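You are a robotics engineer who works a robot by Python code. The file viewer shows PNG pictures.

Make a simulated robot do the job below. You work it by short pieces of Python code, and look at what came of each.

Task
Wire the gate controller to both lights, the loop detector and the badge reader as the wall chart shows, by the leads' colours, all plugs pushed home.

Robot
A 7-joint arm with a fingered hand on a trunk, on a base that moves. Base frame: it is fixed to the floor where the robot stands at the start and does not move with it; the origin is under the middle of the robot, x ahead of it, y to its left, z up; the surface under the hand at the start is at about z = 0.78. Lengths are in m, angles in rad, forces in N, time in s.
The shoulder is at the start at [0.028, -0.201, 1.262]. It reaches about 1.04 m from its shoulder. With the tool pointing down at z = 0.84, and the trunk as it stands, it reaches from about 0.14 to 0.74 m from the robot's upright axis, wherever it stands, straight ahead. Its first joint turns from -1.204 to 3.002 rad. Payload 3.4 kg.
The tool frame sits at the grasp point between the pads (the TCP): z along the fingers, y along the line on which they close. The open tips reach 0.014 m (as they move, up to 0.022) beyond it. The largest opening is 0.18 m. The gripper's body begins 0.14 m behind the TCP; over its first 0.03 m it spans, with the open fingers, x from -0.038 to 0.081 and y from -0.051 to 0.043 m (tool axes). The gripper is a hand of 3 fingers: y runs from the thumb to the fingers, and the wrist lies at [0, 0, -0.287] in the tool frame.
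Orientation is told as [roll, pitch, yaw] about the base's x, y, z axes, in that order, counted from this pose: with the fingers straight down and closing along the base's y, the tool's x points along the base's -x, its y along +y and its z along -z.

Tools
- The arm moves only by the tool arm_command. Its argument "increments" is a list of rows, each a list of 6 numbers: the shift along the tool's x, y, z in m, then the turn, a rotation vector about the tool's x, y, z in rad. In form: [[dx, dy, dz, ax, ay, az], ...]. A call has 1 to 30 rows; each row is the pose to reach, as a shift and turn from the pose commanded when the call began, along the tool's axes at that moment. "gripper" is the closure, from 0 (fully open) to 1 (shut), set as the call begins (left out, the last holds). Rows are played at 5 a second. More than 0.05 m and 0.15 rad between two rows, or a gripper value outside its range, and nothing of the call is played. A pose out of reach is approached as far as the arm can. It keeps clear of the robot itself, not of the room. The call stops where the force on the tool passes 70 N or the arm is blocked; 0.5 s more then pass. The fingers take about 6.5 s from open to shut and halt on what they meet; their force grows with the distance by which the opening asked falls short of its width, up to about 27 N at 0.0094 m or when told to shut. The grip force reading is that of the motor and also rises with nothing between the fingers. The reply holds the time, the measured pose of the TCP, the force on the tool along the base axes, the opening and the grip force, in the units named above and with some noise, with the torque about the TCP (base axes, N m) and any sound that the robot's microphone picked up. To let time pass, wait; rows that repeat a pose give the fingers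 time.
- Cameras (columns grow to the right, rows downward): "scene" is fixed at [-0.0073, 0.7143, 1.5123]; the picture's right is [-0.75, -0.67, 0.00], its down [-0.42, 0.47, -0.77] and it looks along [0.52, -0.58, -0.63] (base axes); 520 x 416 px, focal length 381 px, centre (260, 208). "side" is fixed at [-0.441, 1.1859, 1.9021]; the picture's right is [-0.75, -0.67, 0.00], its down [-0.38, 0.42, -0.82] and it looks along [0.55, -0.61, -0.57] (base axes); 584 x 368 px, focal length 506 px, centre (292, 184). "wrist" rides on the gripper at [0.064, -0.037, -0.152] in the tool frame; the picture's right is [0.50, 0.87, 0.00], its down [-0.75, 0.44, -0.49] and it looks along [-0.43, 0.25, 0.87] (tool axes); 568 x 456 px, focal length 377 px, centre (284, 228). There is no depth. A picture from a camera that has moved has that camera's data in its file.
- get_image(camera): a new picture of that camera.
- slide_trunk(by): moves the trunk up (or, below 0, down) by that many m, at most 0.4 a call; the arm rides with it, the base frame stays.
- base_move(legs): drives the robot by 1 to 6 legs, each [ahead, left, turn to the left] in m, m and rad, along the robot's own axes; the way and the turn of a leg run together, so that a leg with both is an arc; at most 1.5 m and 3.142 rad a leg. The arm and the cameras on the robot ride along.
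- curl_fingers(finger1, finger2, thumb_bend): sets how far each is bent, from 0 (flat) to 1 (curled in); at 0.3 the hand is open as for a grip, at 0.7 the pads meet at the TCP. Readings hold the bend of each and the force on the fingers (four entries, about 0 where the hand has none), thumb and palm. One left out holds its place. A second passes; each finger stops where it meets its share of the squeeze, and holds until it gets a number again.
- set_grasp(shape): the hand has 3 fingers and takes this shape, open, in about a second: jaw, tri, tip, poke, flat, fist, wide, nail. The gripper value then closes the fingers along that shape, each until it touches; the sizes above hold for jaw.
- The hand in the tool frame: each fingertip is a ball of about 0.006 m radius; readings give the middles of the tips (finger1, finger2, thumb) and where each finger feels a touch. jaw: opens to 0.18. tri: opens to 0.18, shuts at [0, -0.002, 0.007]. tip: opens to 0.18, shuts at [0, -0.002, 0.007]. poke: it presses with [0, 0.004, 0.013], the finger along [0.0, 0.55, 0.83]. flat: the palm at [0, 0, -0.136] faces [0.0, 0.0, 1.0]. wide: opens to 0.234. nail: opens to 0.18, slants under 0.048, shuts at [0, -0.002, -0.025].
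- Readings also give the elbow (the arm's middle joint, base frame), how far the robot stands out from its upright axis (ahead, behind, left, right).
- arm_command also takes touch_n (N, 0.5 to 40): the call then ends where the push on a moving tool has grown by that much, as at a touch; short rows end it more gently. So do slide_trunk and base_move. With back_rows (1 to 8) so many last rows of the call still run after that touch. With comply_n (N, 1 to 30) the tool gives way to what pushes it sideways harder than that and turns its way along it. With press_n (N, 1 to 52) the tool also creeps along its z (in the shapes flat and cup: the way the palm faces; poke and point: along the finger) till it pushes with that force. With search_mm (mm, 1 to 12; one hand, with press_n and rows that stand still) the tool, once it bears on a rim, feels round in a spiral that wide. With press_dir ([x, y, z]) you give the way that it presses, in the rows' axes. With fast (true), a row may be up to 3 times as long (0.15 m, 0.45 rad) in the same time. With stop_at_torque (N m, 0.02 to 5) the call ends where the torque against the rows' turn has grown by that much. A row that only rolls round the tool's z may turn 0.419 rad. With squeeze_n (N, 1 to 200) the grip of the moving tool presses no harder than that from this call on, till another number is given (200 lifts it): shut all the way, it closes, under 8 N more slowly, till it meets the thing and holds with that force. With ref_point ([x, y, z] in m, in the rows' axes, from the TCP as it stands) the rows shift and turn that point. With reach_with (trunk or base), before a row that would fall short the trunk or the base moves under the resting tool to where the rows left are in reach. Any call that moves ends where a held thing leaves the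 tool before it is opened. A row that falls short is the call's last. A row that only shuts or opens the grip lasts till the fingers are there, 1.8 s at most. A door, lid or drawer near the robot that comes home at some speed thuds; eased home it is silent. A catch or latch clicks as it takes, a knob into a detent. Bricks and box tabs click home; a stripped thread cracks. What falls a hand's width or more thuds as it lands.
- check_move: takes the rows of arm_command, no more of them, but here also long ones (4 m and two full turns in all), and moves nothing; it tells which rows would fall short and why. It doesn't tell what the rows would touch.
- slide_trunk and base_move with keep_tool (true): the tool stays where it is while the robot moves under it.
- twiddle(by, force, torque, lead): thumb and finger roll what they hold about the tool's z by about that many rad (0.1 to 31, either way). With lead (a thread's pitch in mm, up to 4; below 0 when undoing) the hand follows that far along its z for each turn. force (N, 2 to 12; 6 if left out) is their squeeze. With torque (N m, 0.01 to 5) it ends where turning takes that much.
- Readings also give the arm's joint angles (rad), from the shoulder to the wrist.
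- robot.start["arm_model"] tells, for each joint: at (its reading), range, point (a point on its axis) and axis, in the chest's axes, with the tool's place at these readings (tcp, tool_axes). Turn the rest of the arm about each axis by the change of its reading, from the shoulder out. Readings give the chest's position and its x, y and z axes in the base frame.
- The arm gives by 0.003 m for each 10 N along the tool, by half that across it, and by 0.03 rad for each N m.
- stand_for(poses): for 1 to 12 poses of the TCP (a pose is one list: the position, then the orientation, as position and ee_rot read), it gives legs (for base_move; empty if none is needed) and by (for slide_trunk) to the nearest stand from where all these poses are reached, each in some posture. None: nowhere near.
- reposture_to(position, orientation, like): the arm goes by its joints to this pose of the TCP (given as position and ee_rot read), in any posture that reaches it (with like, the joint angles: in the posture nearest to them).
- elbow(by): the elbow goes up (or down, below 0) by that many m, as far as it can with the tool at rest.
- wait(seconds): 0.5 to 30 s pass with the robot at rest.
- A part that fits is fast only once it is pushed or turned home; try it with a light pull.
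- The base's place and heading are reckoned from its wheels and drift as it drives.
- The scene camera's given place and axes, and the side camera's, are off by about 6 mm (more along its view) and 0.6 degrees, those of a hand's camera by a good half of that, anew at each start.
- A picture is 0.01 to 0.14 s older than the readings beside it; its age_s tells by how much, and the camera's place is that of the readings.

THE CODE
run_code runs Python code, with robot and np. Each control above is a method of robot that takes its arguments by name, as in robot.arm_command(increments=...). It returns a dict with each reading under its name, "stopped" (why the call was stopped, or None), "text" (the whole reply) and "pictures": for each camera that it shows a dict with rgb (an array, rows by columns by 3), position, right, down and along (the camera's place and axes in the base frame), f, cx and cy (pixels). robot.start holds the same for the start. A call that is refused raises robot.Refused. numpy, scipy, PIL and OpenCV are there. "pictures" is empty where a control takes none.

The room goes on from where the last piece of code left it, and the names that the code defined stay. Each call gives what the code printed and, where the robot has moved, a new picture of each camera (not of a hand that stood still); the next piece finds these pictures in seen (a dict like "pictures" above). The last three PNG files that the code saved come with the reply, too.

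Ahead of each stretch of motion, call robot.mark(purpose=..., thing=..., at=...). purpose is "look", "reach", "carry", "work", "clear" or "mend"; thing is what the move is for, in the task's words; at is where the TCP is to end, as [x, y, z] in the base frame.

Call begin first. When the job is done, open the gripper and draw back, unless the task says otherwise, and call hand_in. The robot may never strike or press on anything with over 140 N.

Request:
begin()

```text
The code runs in /workdir/runs/start0.
t: 0.0
position: [0.3313, -0.4024, 1.1081]
ee_rot: [0.002, 0.002, 0.002]
wrist_force: [1.2, 0.0, 0.3]
moment: [-0.01, 0.0, 0.05]
gripper_width: 0.1802
grasp_force: 0.1
shape: jaw
bend: [0.3, 0.3, 0.3]
finger forces: [0.0, 0.1, 0.0, 0.0, 0.1, 0.0]
fingertips: [[0.0835, 0.048, 0.0066], [-0.0831, 0.0482, 0.0071], [-0.0001, -0.0959, 0.0072]]
joint angles: [0.379, 1.869, -0.164, 2.054, -1.236, 1.614, 1.984]
elbow: [0.0201, -0.5704, 1.3735]
trunk travel left (down, up): [-0.368, 0.174]
robot x, y, heading: [-0.0004, -0.0001, 0.005]
stands out: [0.425, 0.257, 0.239, 0.657]
chest position: [0.0109, -0.0082, 1.2631]
chest axes: [[0.9996, 0.0002, -0.0283], [0.0, 1.0, 0.0059], [0.0283, -0.0059, 0.9996]]
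at 0 s; pictures: scene, wrist, side
```

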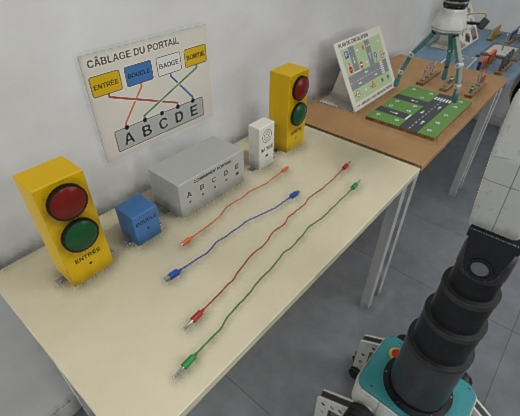

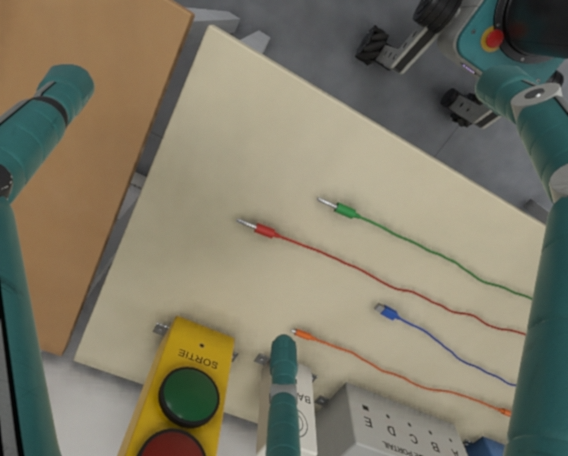

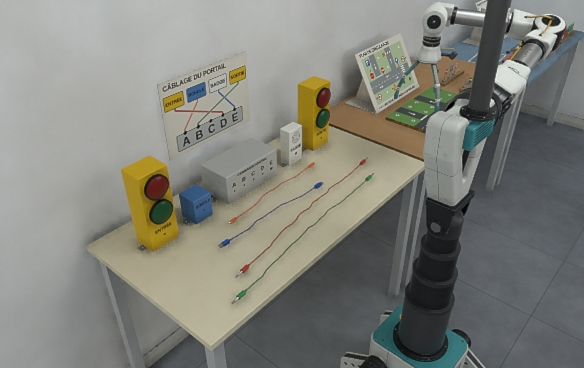

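```python
from PIL import Image
import cv2, json
print(robot.start.keys())
for k,v in robot.start.items():
    if k not in('pictures','text'): print(k,v)
P=robot.start['pictures']
for k,p in P.items():
    print(k,{a:b for a,b in p.items() if a!='rgb'})
def crop(p,box,s,name):
    im=Image.fromarray(p['rgb'] if isinstance(p,dict) else p).crop(box)
    im=im.resize((im.width*s,im.height*s),Image.BICUBIC); im.save(name)
crop(P['scene'],(70,15,230,170),6,'a.png')
crop(P['scene'],(110,110,310,260),6,'b.png')
crop(P['wrist'],(220,180,568,456),3,'c.png')
```

```text
dict_keys(['stopped', 'text', 't', 'position', 'ee_rot', 'wrist_force', 'moment', 'gripper_width', 'grasp_force', 'shape', 'bend', 'finger forces', 'fingertips', 'joint angles', 'elbow', 'trunk travel left (down, up)', 'robot x, y, heading', 'stands out', 'chest position', 'chest axes', 'pictures', 'arm_model'])
stopped None
t 0.0
position [0.3313, -0.4024, 1.1081]
ee_rot [0.002, 0.002, 0.002]
wrist_force [1.2, 0.0, 0.3]
moment [-0.01, 0.0, 0.05]
gripper_width 0.1802
grasp_force 0.1
shape jaw
bend [0.3, 0.3, 0.3]
finger forces [0.0, 0.1, 0.0, 0.0, 0.1, 0.0]
fingertips [[0.0835, 0.048, 0.0066], [-0.0831, 0.0482, 0.0071], [-0.0001, -0.0959, 0.0072]]
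joint angles [0.379, 1.869, -0.164, 2.054, -1.236, 1.614, 1.984]
elbow [0.0201, -0.5704, 1.3735]
trunk travel left (down, up) [-0.368, 0.174]
robot x, y, heading [-0.0004, -0.0001, 0.005]
stands out [0.425, 0.257, 0.239, 0.657]
chest position [0.0109, -0.0082, 1.2631]
chest axes [[0.9996, 0.0002, -0.0283], [0.0, 1.0, 0.0059], [0.0283, -0.0059, 0.9996]]
arm_model {'at': [0.37821, 1.86872, -0.16458, 2.05443, -1.23499, 1.61443, 1.98426], 'range': [[-1.15192, 2.96706], [-0.40143, 2.56563], [-2.56563, 2.56563], [0.03491, 2.51327], [-2.86234, 2.86234], [-2.00713, 2.00713], [-3.00197, 3.00197]], 'point': [[0.0183, -0.1186, 0.0013], [0.0183, -0.1935, 0.0017], [0.0057, -0.3037, 0.0338], [0.0077, -0.5623, 0.1158], [0.1229, -0.5444, 0.1345], [0.3168, -0.3865, 0.149], [0.3184, -0.3871, 0.094]], 'axis': [[-0.0002, -1.0, 0.0059], [-0.9288, -0.002, -0.3705], [-0.1089, -0.9543, 0.2783], [-0.1972, 0.2951, 0.9349], [0.9132, 0.4022, 0.0657], [-0.4017, 0.9155, -0.0212], [0.0287, -0.0106, -0.9995]], 'slides': [False, False, False, False, False, False, False], 'tcp': [0.3251, -0.3895, -0.1381], 'tool_axes': [[-0.9996, -0.0003, -0.0287], [0.0, 0.9999, -0.0106], [0.0287, -0.0106, -0.9995]]}
scene {'position': array([-0.0073,  0.7143,  1.5123]), 'right': array([-0.7453, -0.6667,  0.    ]), 'down': array([-0.4231,  0.4729, -0.7729]), 'along': array([ 0.5153, -0.576 , -0.6346]), 'f': 381.3, 'cx': 260.0, 'cy': 208.0, 'age_s': 0.118}
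wrist {'position': array([ 0.2677, -0.4404,  1.2597]), 'right': array([-0.5002,  0.8659,  0.0027]), 'down': array([0.7542, 0.4341, 0.4928]), 'along': array([ 0.4255,  0.2486, -0.8701]), 'f': 376.7, 'cx': 284.0, 'cy': 228.0, 'age_s': 0.093}
side {'position': array([-0.441 ,  1.1859,  1.9021]), 'right': array([-0.7464, -0.6655,  0.    ]), 'down': array([-0.378 ,  0.4239, -0.8231]), 'along': array([ 0.5478, -0.6143, -0.568 ]), 'f': 505.5, 'cx': 292.0, 'cy': 184.0, 'age_s': 0.085}
at 0 s; pictures: a.png, b.png, c.png
```

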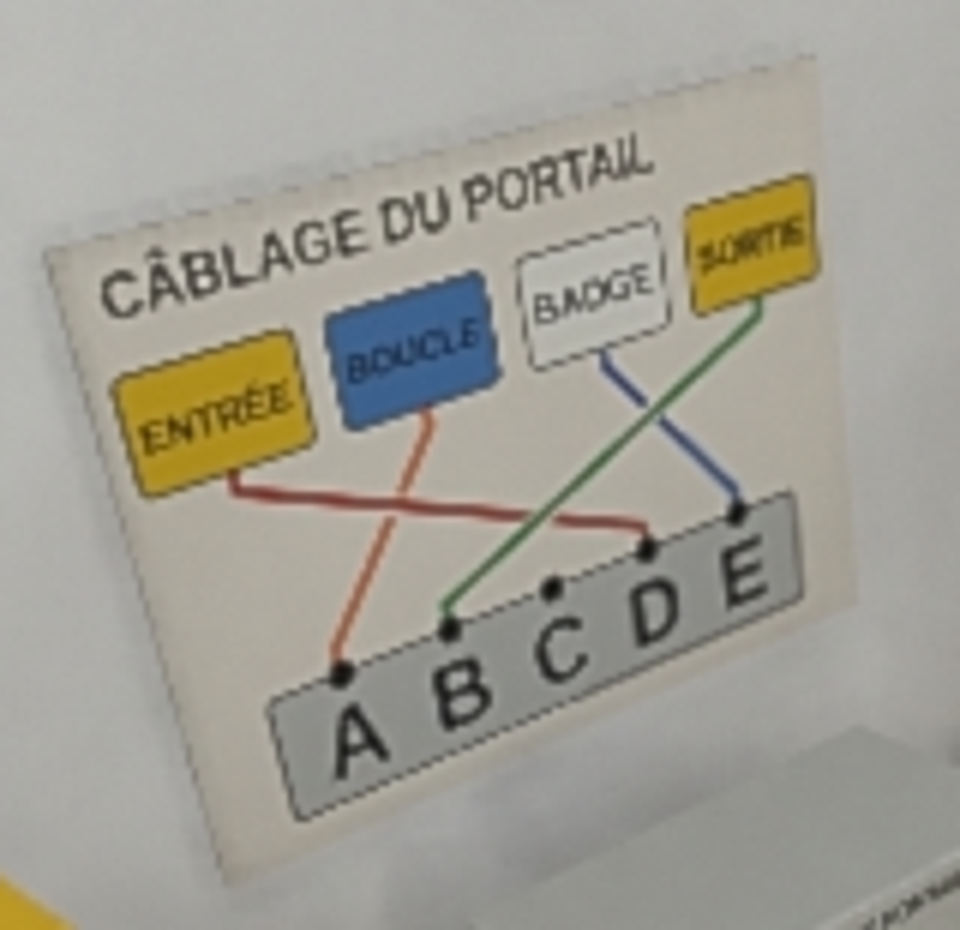

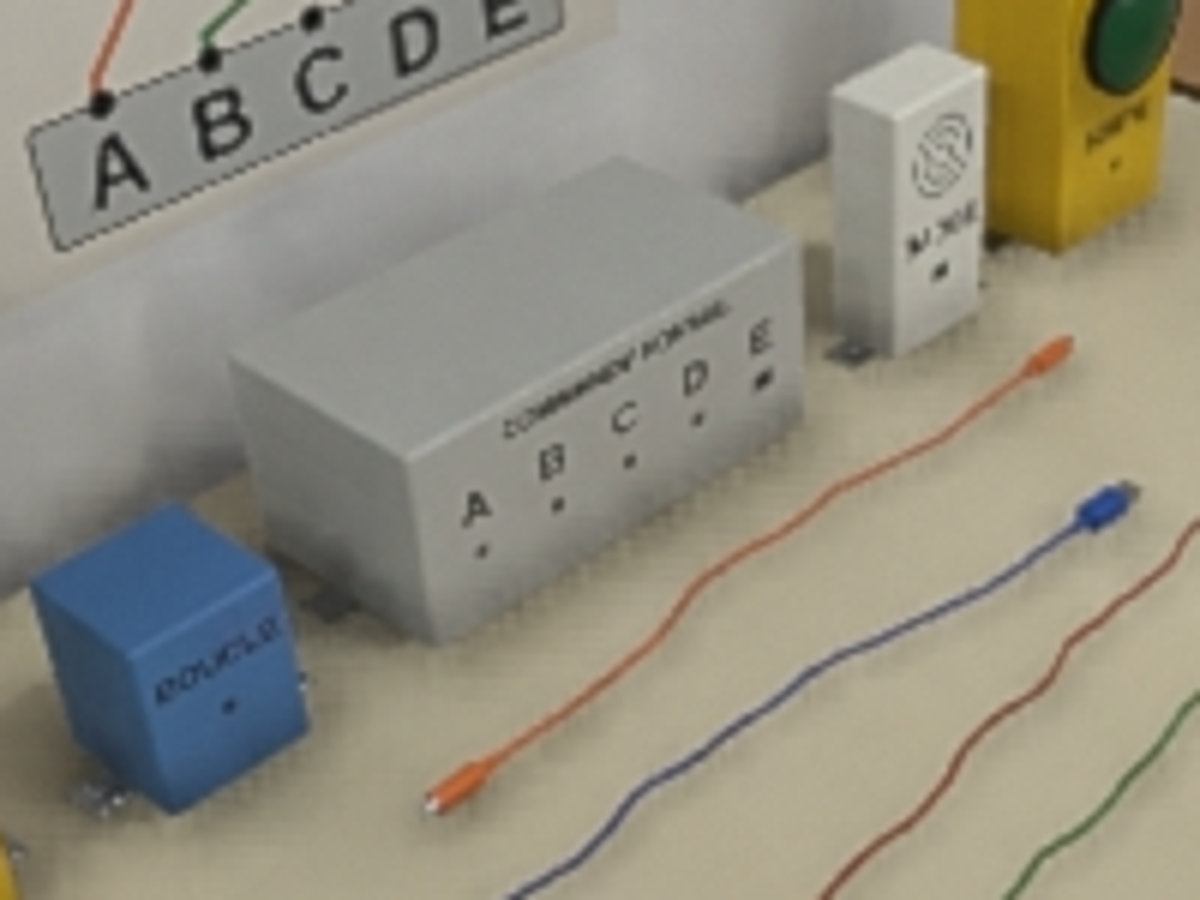

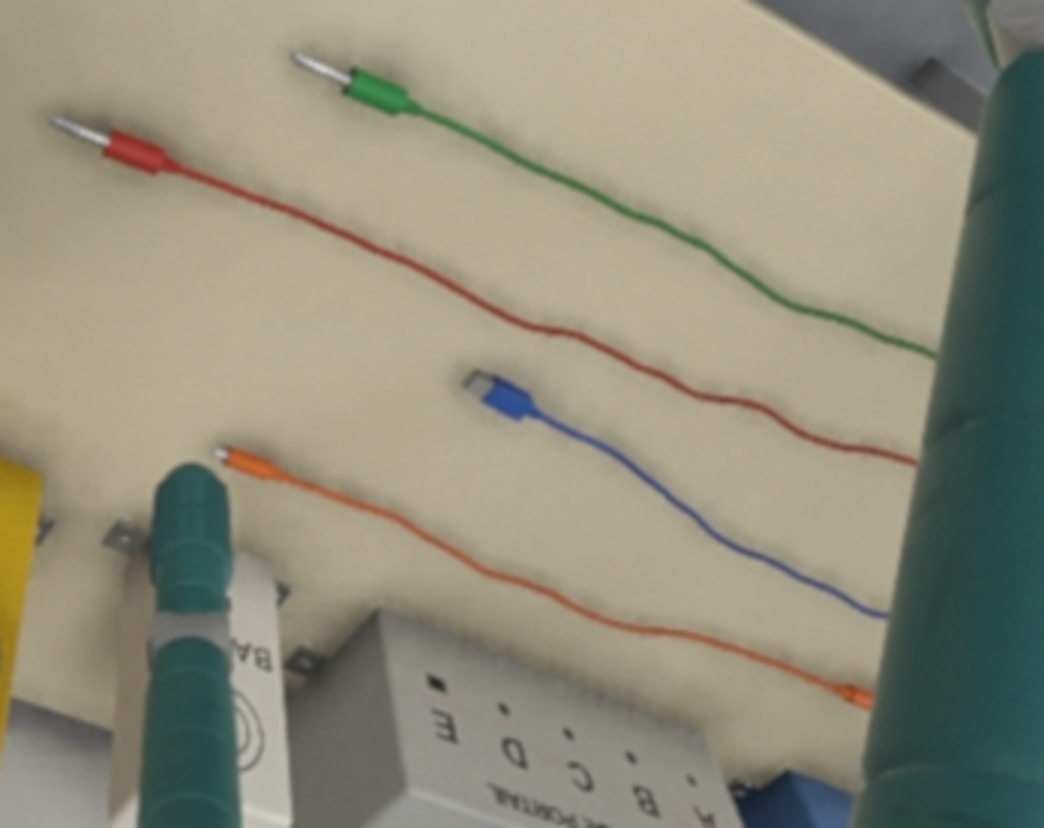

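```python
import time
def grab(cam,n=6):
    ims=[];ps=[]
    for i in range(n):
        r=robot.get_image(camera=cam); p=r['pictures'][cam]; ims.append(p['rgb'].astype(np.float32)); ps.append(p)
    q=dict(p); q['f32']=np.mean(ims,0); q['rgb']=np.clip(q['f32']+.5,0,255).astype(np.uint8)
    for k in('position','right','down','along'): q[k]=np.mean([x[k] for x in ps],0)
    q['std']=np.std(ims,0).mean()
    q['r']={k:v for k,v in r.items() if k!='pictures'}
    return q
t0=time.time()
S0=grab('scene',10);D0=grab('side',10);W0=grab('wrist',10)
print(time.time()-t0,S0['std'],D0['std'],W0['std'],W0['r'])
crop(S0,(0,50,400,416),3,'a.png')
crop(D0,(80,60,440,368),3,'b.png')
crop(W0,(0,0,568,456),2,'c.png')
```

```text
4.9279561042785645 0.70637196 0.70641685 4.9867415 {'stopped': None, 'text': 'taken', 'taken': ''}
at 0 s; pictures: a.png, b.png, c.png
```

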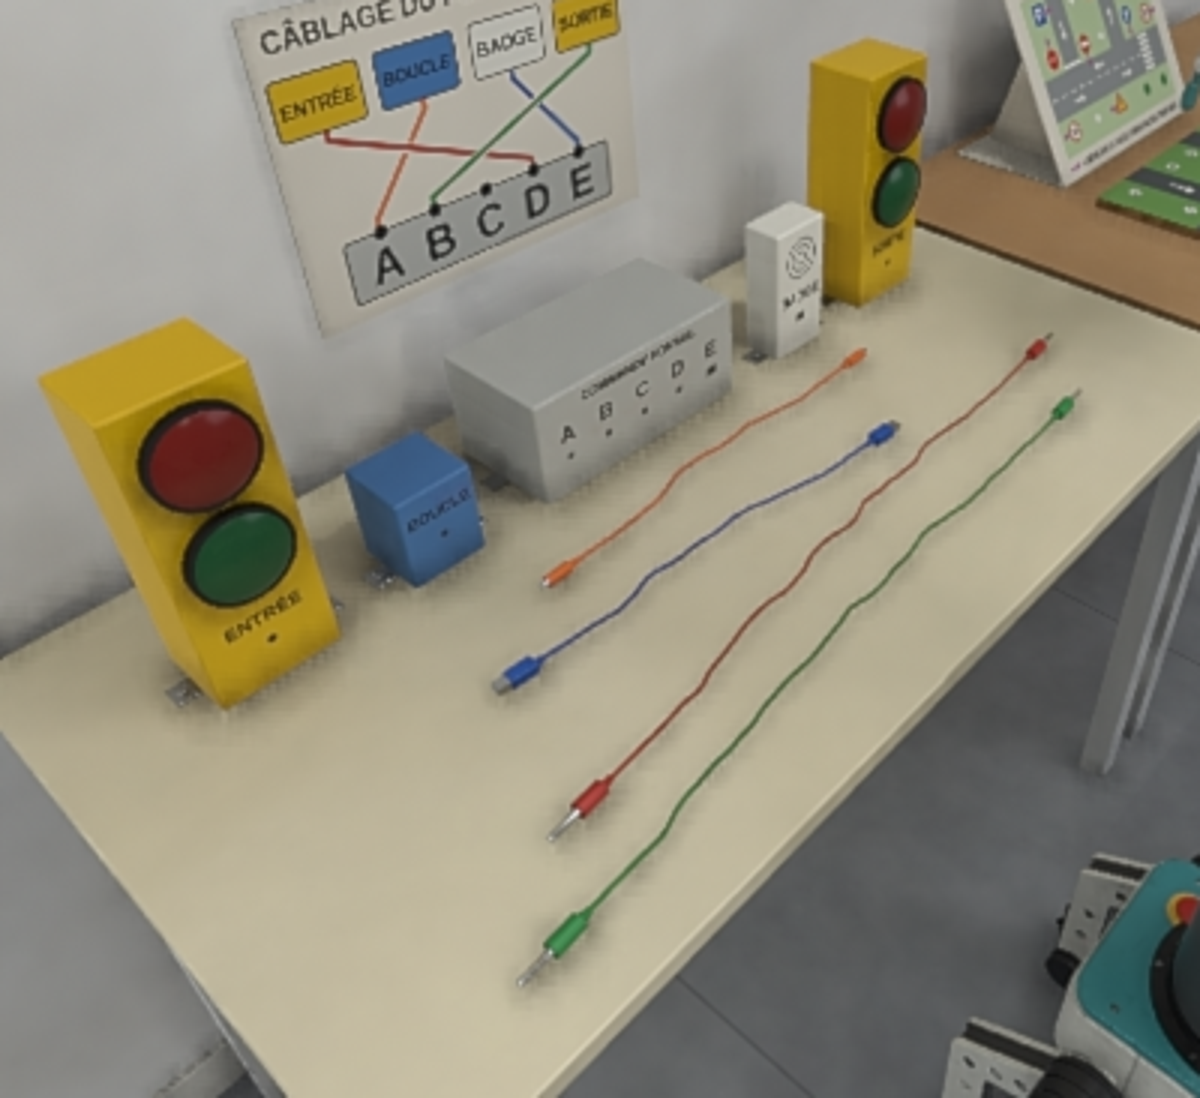

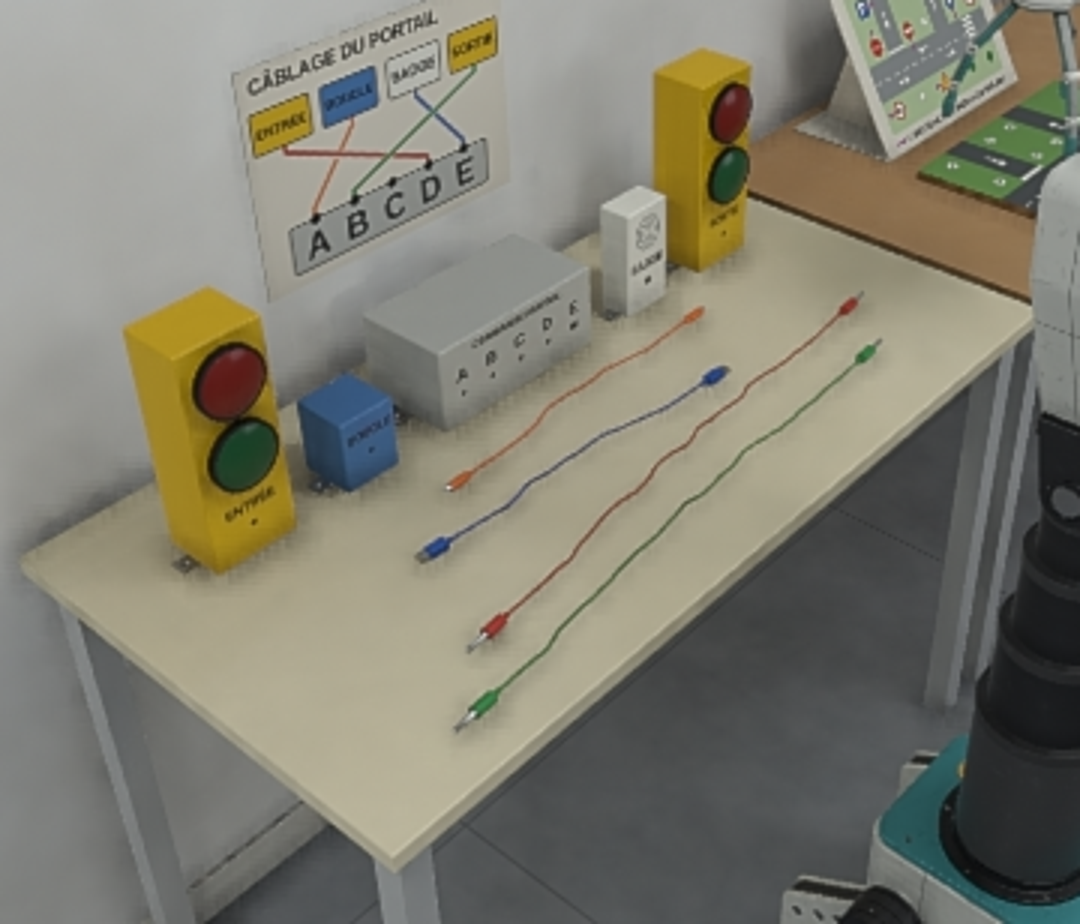

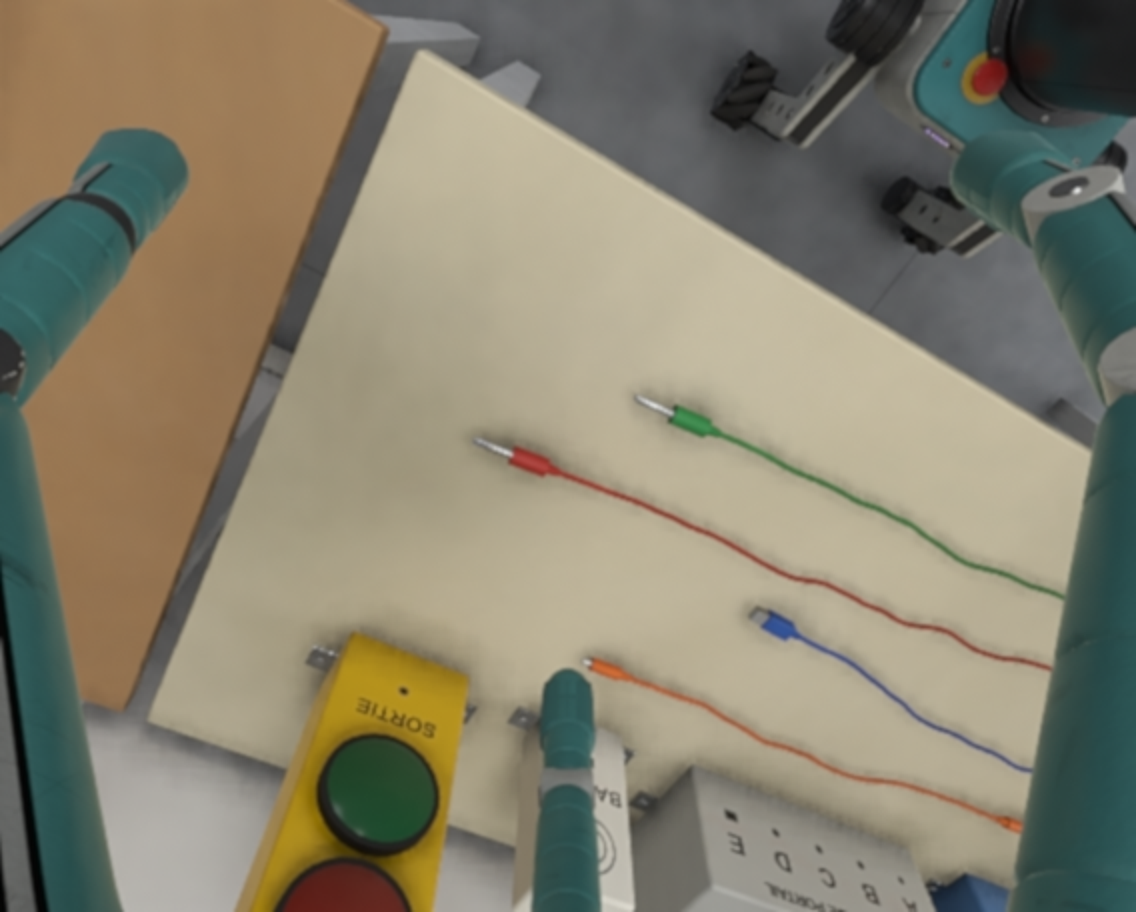

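```python
from scipy.spatial.transform import Rotation as Rot
from scipy.optimize import least_squares
np.set_printoptions(precision=4,suppress=True,linewidth=160)
# pixel convention: continuous coords, pixel centre = idx+0.5
def ray(p,u,v):
    d=p['along']+p['right']*(u-p['cx'])/p['f']+p['down']*(v-p['cy'])/p['f']; return d/np.linalg.norm(d)
def proj(p,X):
    d=np.asarray(X)-p['position']; z=d@p['along']
    return np.stack([p['cx']+p['f']*(d@p['right'])/z,p['cy']+p['f']*(d@p['down'])/z],-1)
def onz(p,u,v,z):
    d=ray(p,u,v); return p['position']+d*(z-p['position'][2])/d[2]
def tri(obs):
    A=np.zeros((3,3));b=np.zeros(3)
    for p,u,v in obs:
        d=ray(p,u,v);M=np.eye(3)-np.outer(d,d);A+=M;b+=M@p['position']
    X=np.linalg.solve(A,b); return X,[np.round(proj(p,X)-[u,v],1) for p,u,v in obs]
def dark(p,u,v,r=3):
    g=p['rgb'].astype(float).mean(2)
    for it in range(3):
        i,j=int(v),int(u)
        w=g[i-r:i+r+1,j-r:j+r+1]
        bg=np.median(np.r_[w[0],w[-1],w[:,0],w[:,-1]])
        m=np.clip(bg-w-0.25*(bg-w.min()),0,None)
        yy,xx=np.mgrid[i-r:i+r+1,j-r:j+r+1]+.5
        u,v=(m*xx).sum()/m.sum(),(m*yy).sum()/m.sum()
    return u,v
sock={'ENT':[(272,638),(254,521),None],'BOU':[(444,533),(372,450),None],'A':[(571,456),(464,393),(901,880)],'B':[(609,432),(493,375),(861,865)],'C':[(645,411),(521,358),(819,849)],'D':[(679,389),(548,342),(775,833)],'E':[(711,370),(574,326),(731,816)],'BAD':[(800,316),(648,280),None],'SOR':[(887,262),(724,233),(404,691)]}
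SO={}
for k,(a,b,c) in sock.items():
    o=[(S0,*dark(S0,a[0]/3,a[1]/3+50)),(D0,*dark(D0,b[0]/3+80,b[1]/3+60))]
    if c:o.append((W0,*dark(W0,c[0]/2,c[1]/2,4)))
    SO[k]=o
    print(k,[np.round(x[1:],1) for x in o],*tri(o))
pl={'gR':[(1063,408),(866,353),(692,421)],'rR':[(1037,349),(849,306),(530,461)],'bR':[(881,434),(713,377),(778,625)],'oR':[(854,358),(694,315),(607,669)],'oL':[(560,573),(460,480),(1018,826)],'bL':[(521,672),(436,548),None],'rL':[(591,797),(494,627),None],'gL':[(567,935),(483,704),None],
'tabcornerR':[(1205,334),None,(421,50)]}
for k,(a,b,c) in pl.items():
    o=[(S0,a[0]/3,a[1]/3+50)]
    if b:o.append((D0,b[0]/3+80,b[1]/3+60))
    if c:o.append((W0,c[0]/2,c[1]/2))
    SO[k]=o
    print(k,*tri(o),[onz(*x,0.786) for x in o])
```

```text
ENT [array([ 90.8, 262.8]), array([164.7, 233.8])] [0.7032 0.5223 0.8382] [array([-0.1, -0.1]), array([0.1, 0.1])]
BOU [array([148.2, 227.8]), array([203.5, 209.6])] [0.6965 0.3632 0.8478] [array([-0.4, -0.5]), array([0.3, 0.4])]
A [array([190.4, 202. ]), array([234.1, 190.2]), array([450.5, 440.2])] [0.7252 0.1994 0.8263] [array([ 0., -2.]), array([-0.4,  1. ]), array([ 0.4, -1.3])]
B [array([203. , 194.2]), array([244.4, 185.1]), array([430.4, 432.6])] [0.7253 0.1493 0.8254] [array([ 0.3, -1.7]), array([-0.8,  0.5]), array([ 0.6, -1.9])]
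C [array([215., 187.]), array([253.6, 179.2]), array([409.5, 424.7])] [0.7266 0.0995 0.825 ] [array([ 0.3, -1.8]), array([-0.7,  0.8]), array([ 0.6, -1.8])]
D [array([226.3, 180. ]), array([262.7, 174. ]), array([387.9, 416.4])] [0.7276 0.0497 0.8241] [array([ 0.4, -1.7]), array([-0.8,  0.7]), array([ 0.6, -1.9])]
E [array([237.2, 173.3]), array([271.2, 168.6]), array([365.5, 407.9])] [ 0.7291 -0.0001  0.8237] [array([ 0.2, -1.7]), array([-0.6,  0.8]), array([ 0.5, -1.6])]
BAD [array([266.8, 155.3]), array([295.7, 153.1])] [0.5004 0.1171 1.0371] [array([ 1.5, -1.9]), array([-1.1,  1.4])]
SOR [array([295.4, 137.2]), array([319.7, 133.5]), array([201.9, 345.6])] [ 0.7406 -0.3213  0.8266] [array([ 0.4, -3.5]), array([0.3, 4.1]), array([-1.3,  3.3])]
gR [ 0.4326 -0.2432  0.7863] [array([ 1.2, -1.9]), array([-0.7,  1.9]), array([-0.3,  1. ])] [array([ 0.4301, -0.2314,  0.786 ]), array([ 0.4382, -0.2561,  0.786 ]), array([ 0.4312, -0.2435,  0.786 ])]
rR [ 0.518  -0.3265  0.7846] [array([ 0.9, -1.9]), array([-0.7,  1.7]), array([-0.2,  0.3])] [array([ 0.513 , -0.3121,  0.786 ]), array([ 0.5225, -0.3372,  0.786 ]), array([ 0.5167, -0.3269,  0.786 ])]
bR [ 0.5519 -0.073   0.7848] [array([ 0.6, -1.4]), array([-0.6,  1.1]), array([ 0.2, -0.3])] [array([ 0.5477, -0.0644,  0.786 ]), array([ 0.5537, -0.0788,  0.786 ]), array([ 0.5519, -0.0737,  0.786 ])]
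oR [ 0.6657 -0.1697  0.7838] [array([ 0.7, -1.7]), array([-0.8,  1.3]), array([ 0.2, -0.5])] [array([ 0.6586, -0.1568,  0.786 ]), array([ 0.6676, -0.1767,  0.786 ]), array([ 0.665 , -0.1706,  0.786 ])]
oL [0.6366 0.2907 0.7904] [array([ 0.5, -1.6]), array([-0.8,  0.6]), array([ 0.6, -1.3])] [array([0.6367, 0.2931, 0.786 ]), array([0.6411, 0.2831, 0.786 ]), array([0.6436, 0.2999, 0.786 ])]
bL [0.5496 0.4012 0.8113] [array([0.1, 0.1]), array([-0.1, -0. ])] [array([0.5701, 0.3899, 0.786 ]), array([0.5722, 0.383 , 0.786 ])]
rL [0.4249 0.4363 0.7999] [array([0.5, 0.2]), array([-0.4, -0.1])] [array([0.4347, 0.4313, 0.786 ]), array([0.4345, 0.4264, 0.786 ])]
gL [0.3556 0.5173 0.8005] [array([0.5, 0.2]), array([-0.3, -0.1])] [array([0.3639, 0.5137, 0.786 ]), array([0.3651, 0.5081, 0.786 ])]
tabcornerR [ 0.3528 -0.4964  0.7747] [array([10.4,  3. ]), array([-4.8, 34.2])] [array([ 0.383 , -0.4714,  0.786 ]), array([ 0.3163, -0.5047,  0.786 ])]
at 0 s; pictures: none, as the robot has not moved
```

```python
crop(S0,(380,0,500,120),8,'a.png')
crop(D0,(380,0,584,150),6,'b.png')
crop(S0,(0,145,170,300),7,'c.png')
```

```text
at 0 s; pictures: a.png, b.png, c.png
```

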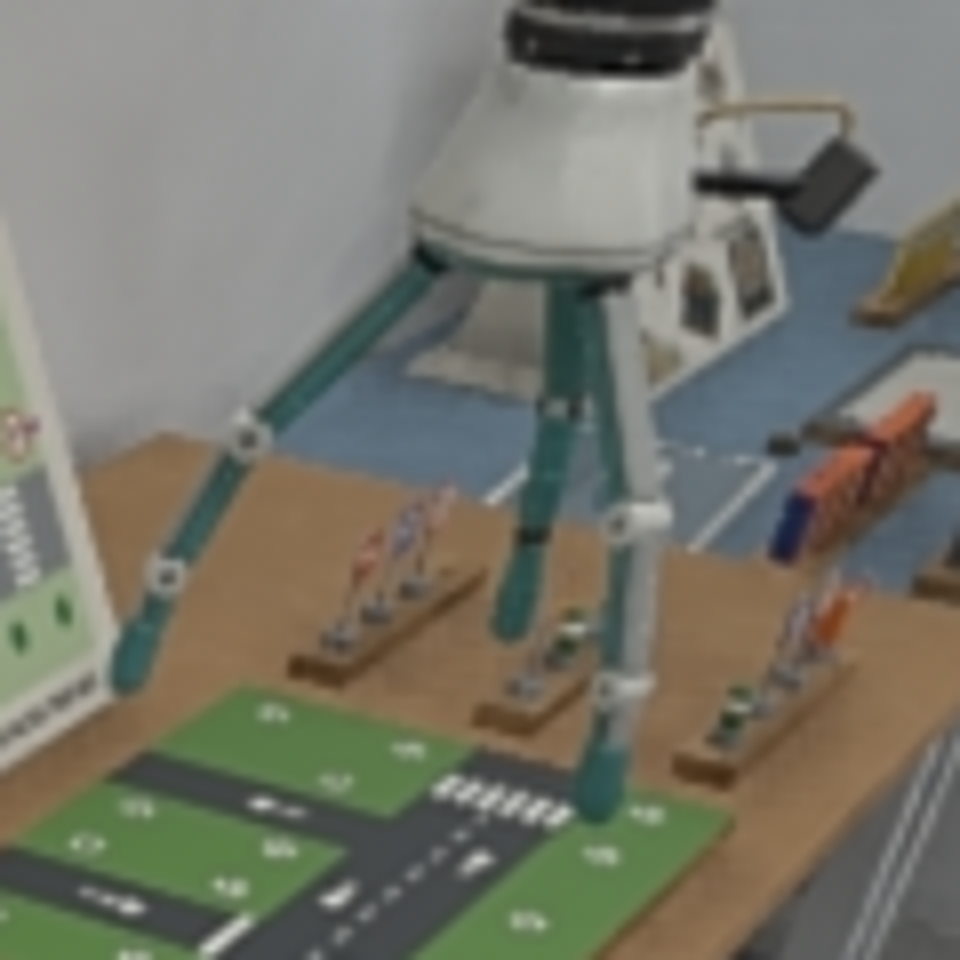

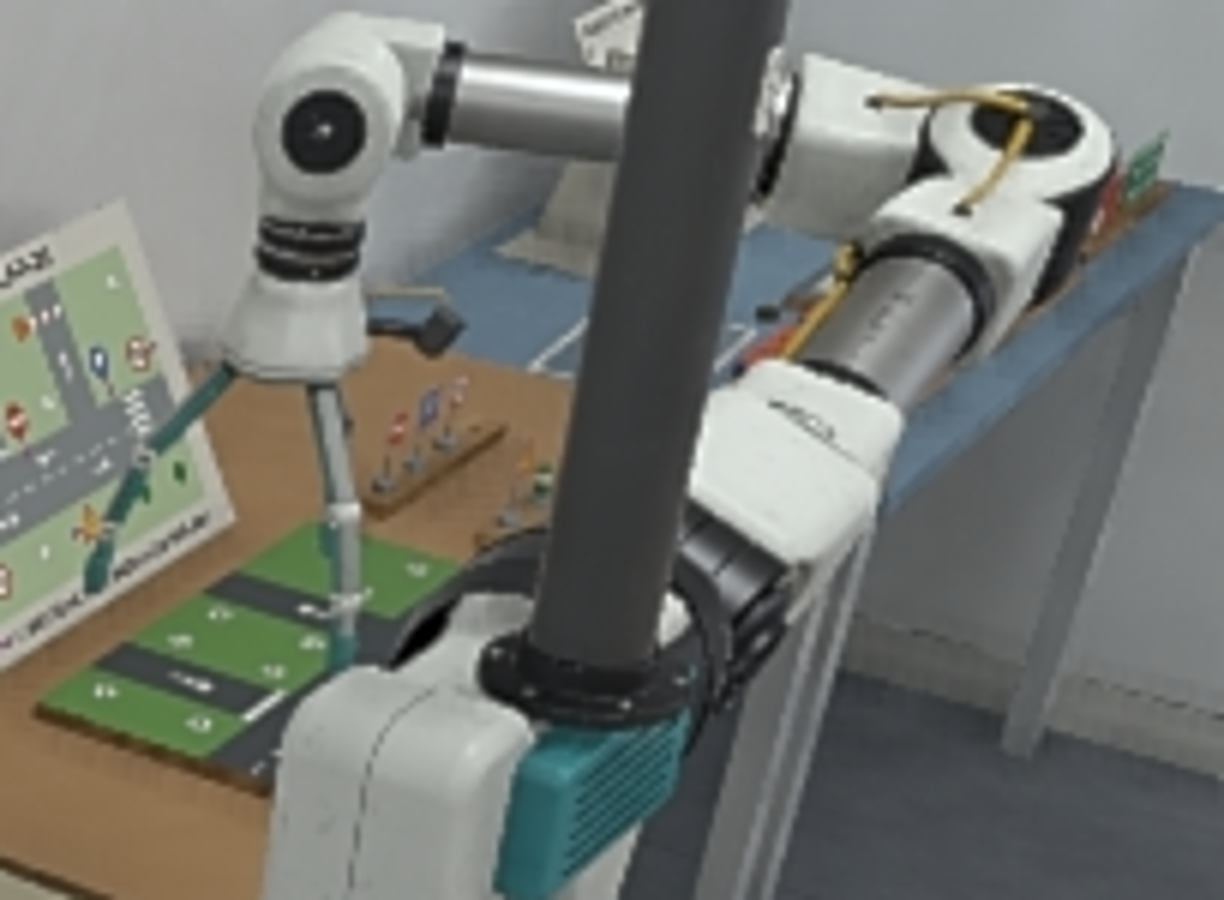

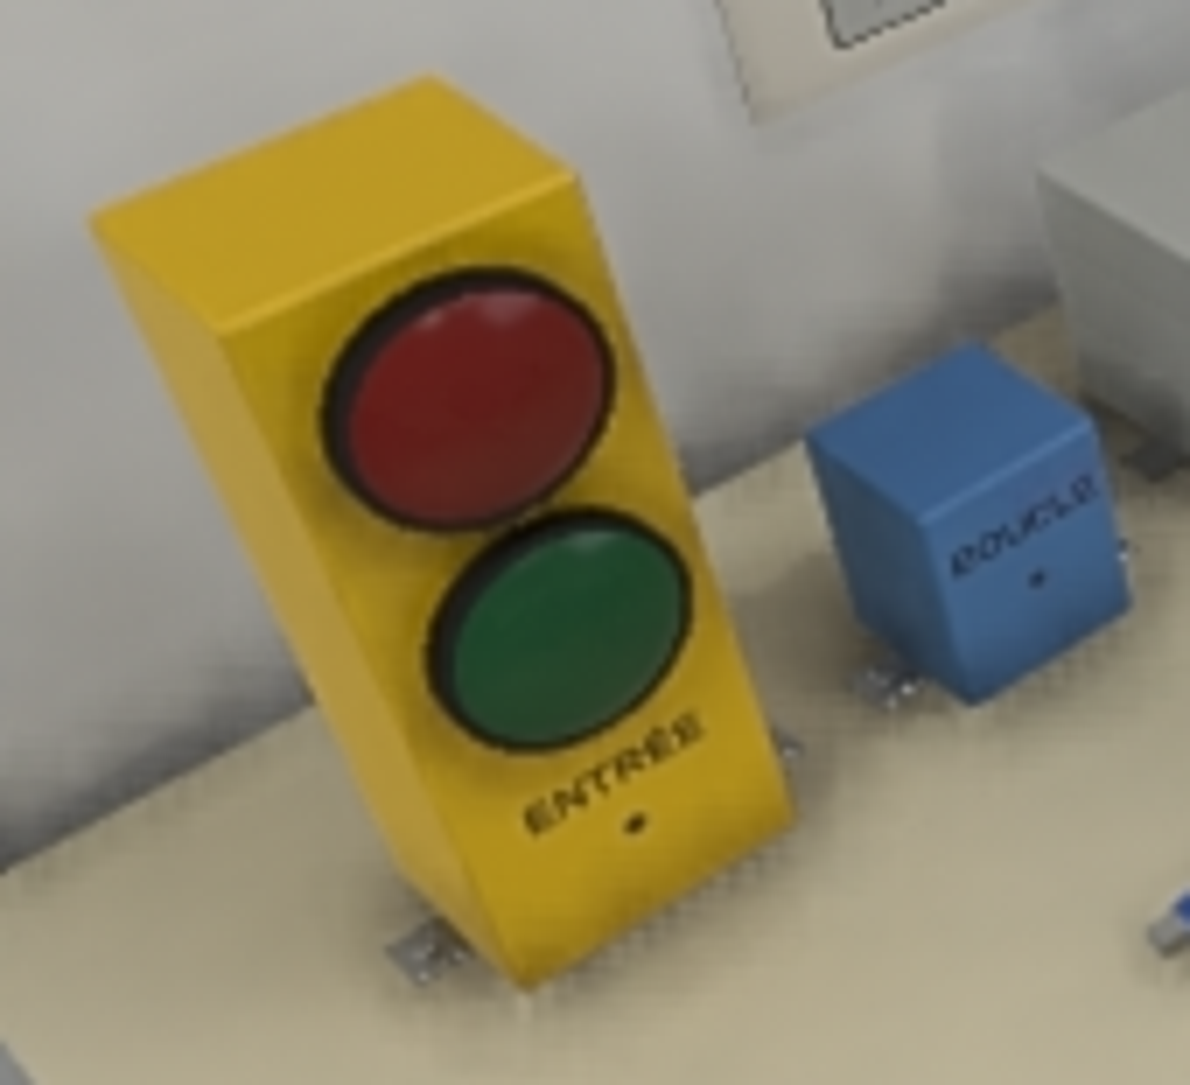

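```python
crop(D0,(80,145,230,270),8,'a.png')
crop(D0,(195,65,345,210),8,'b.png')
crop(S0,(220,55,370,205),8,'c.png')
```

```text
at 0 s; pictures: a.png, b.png, c.png
```

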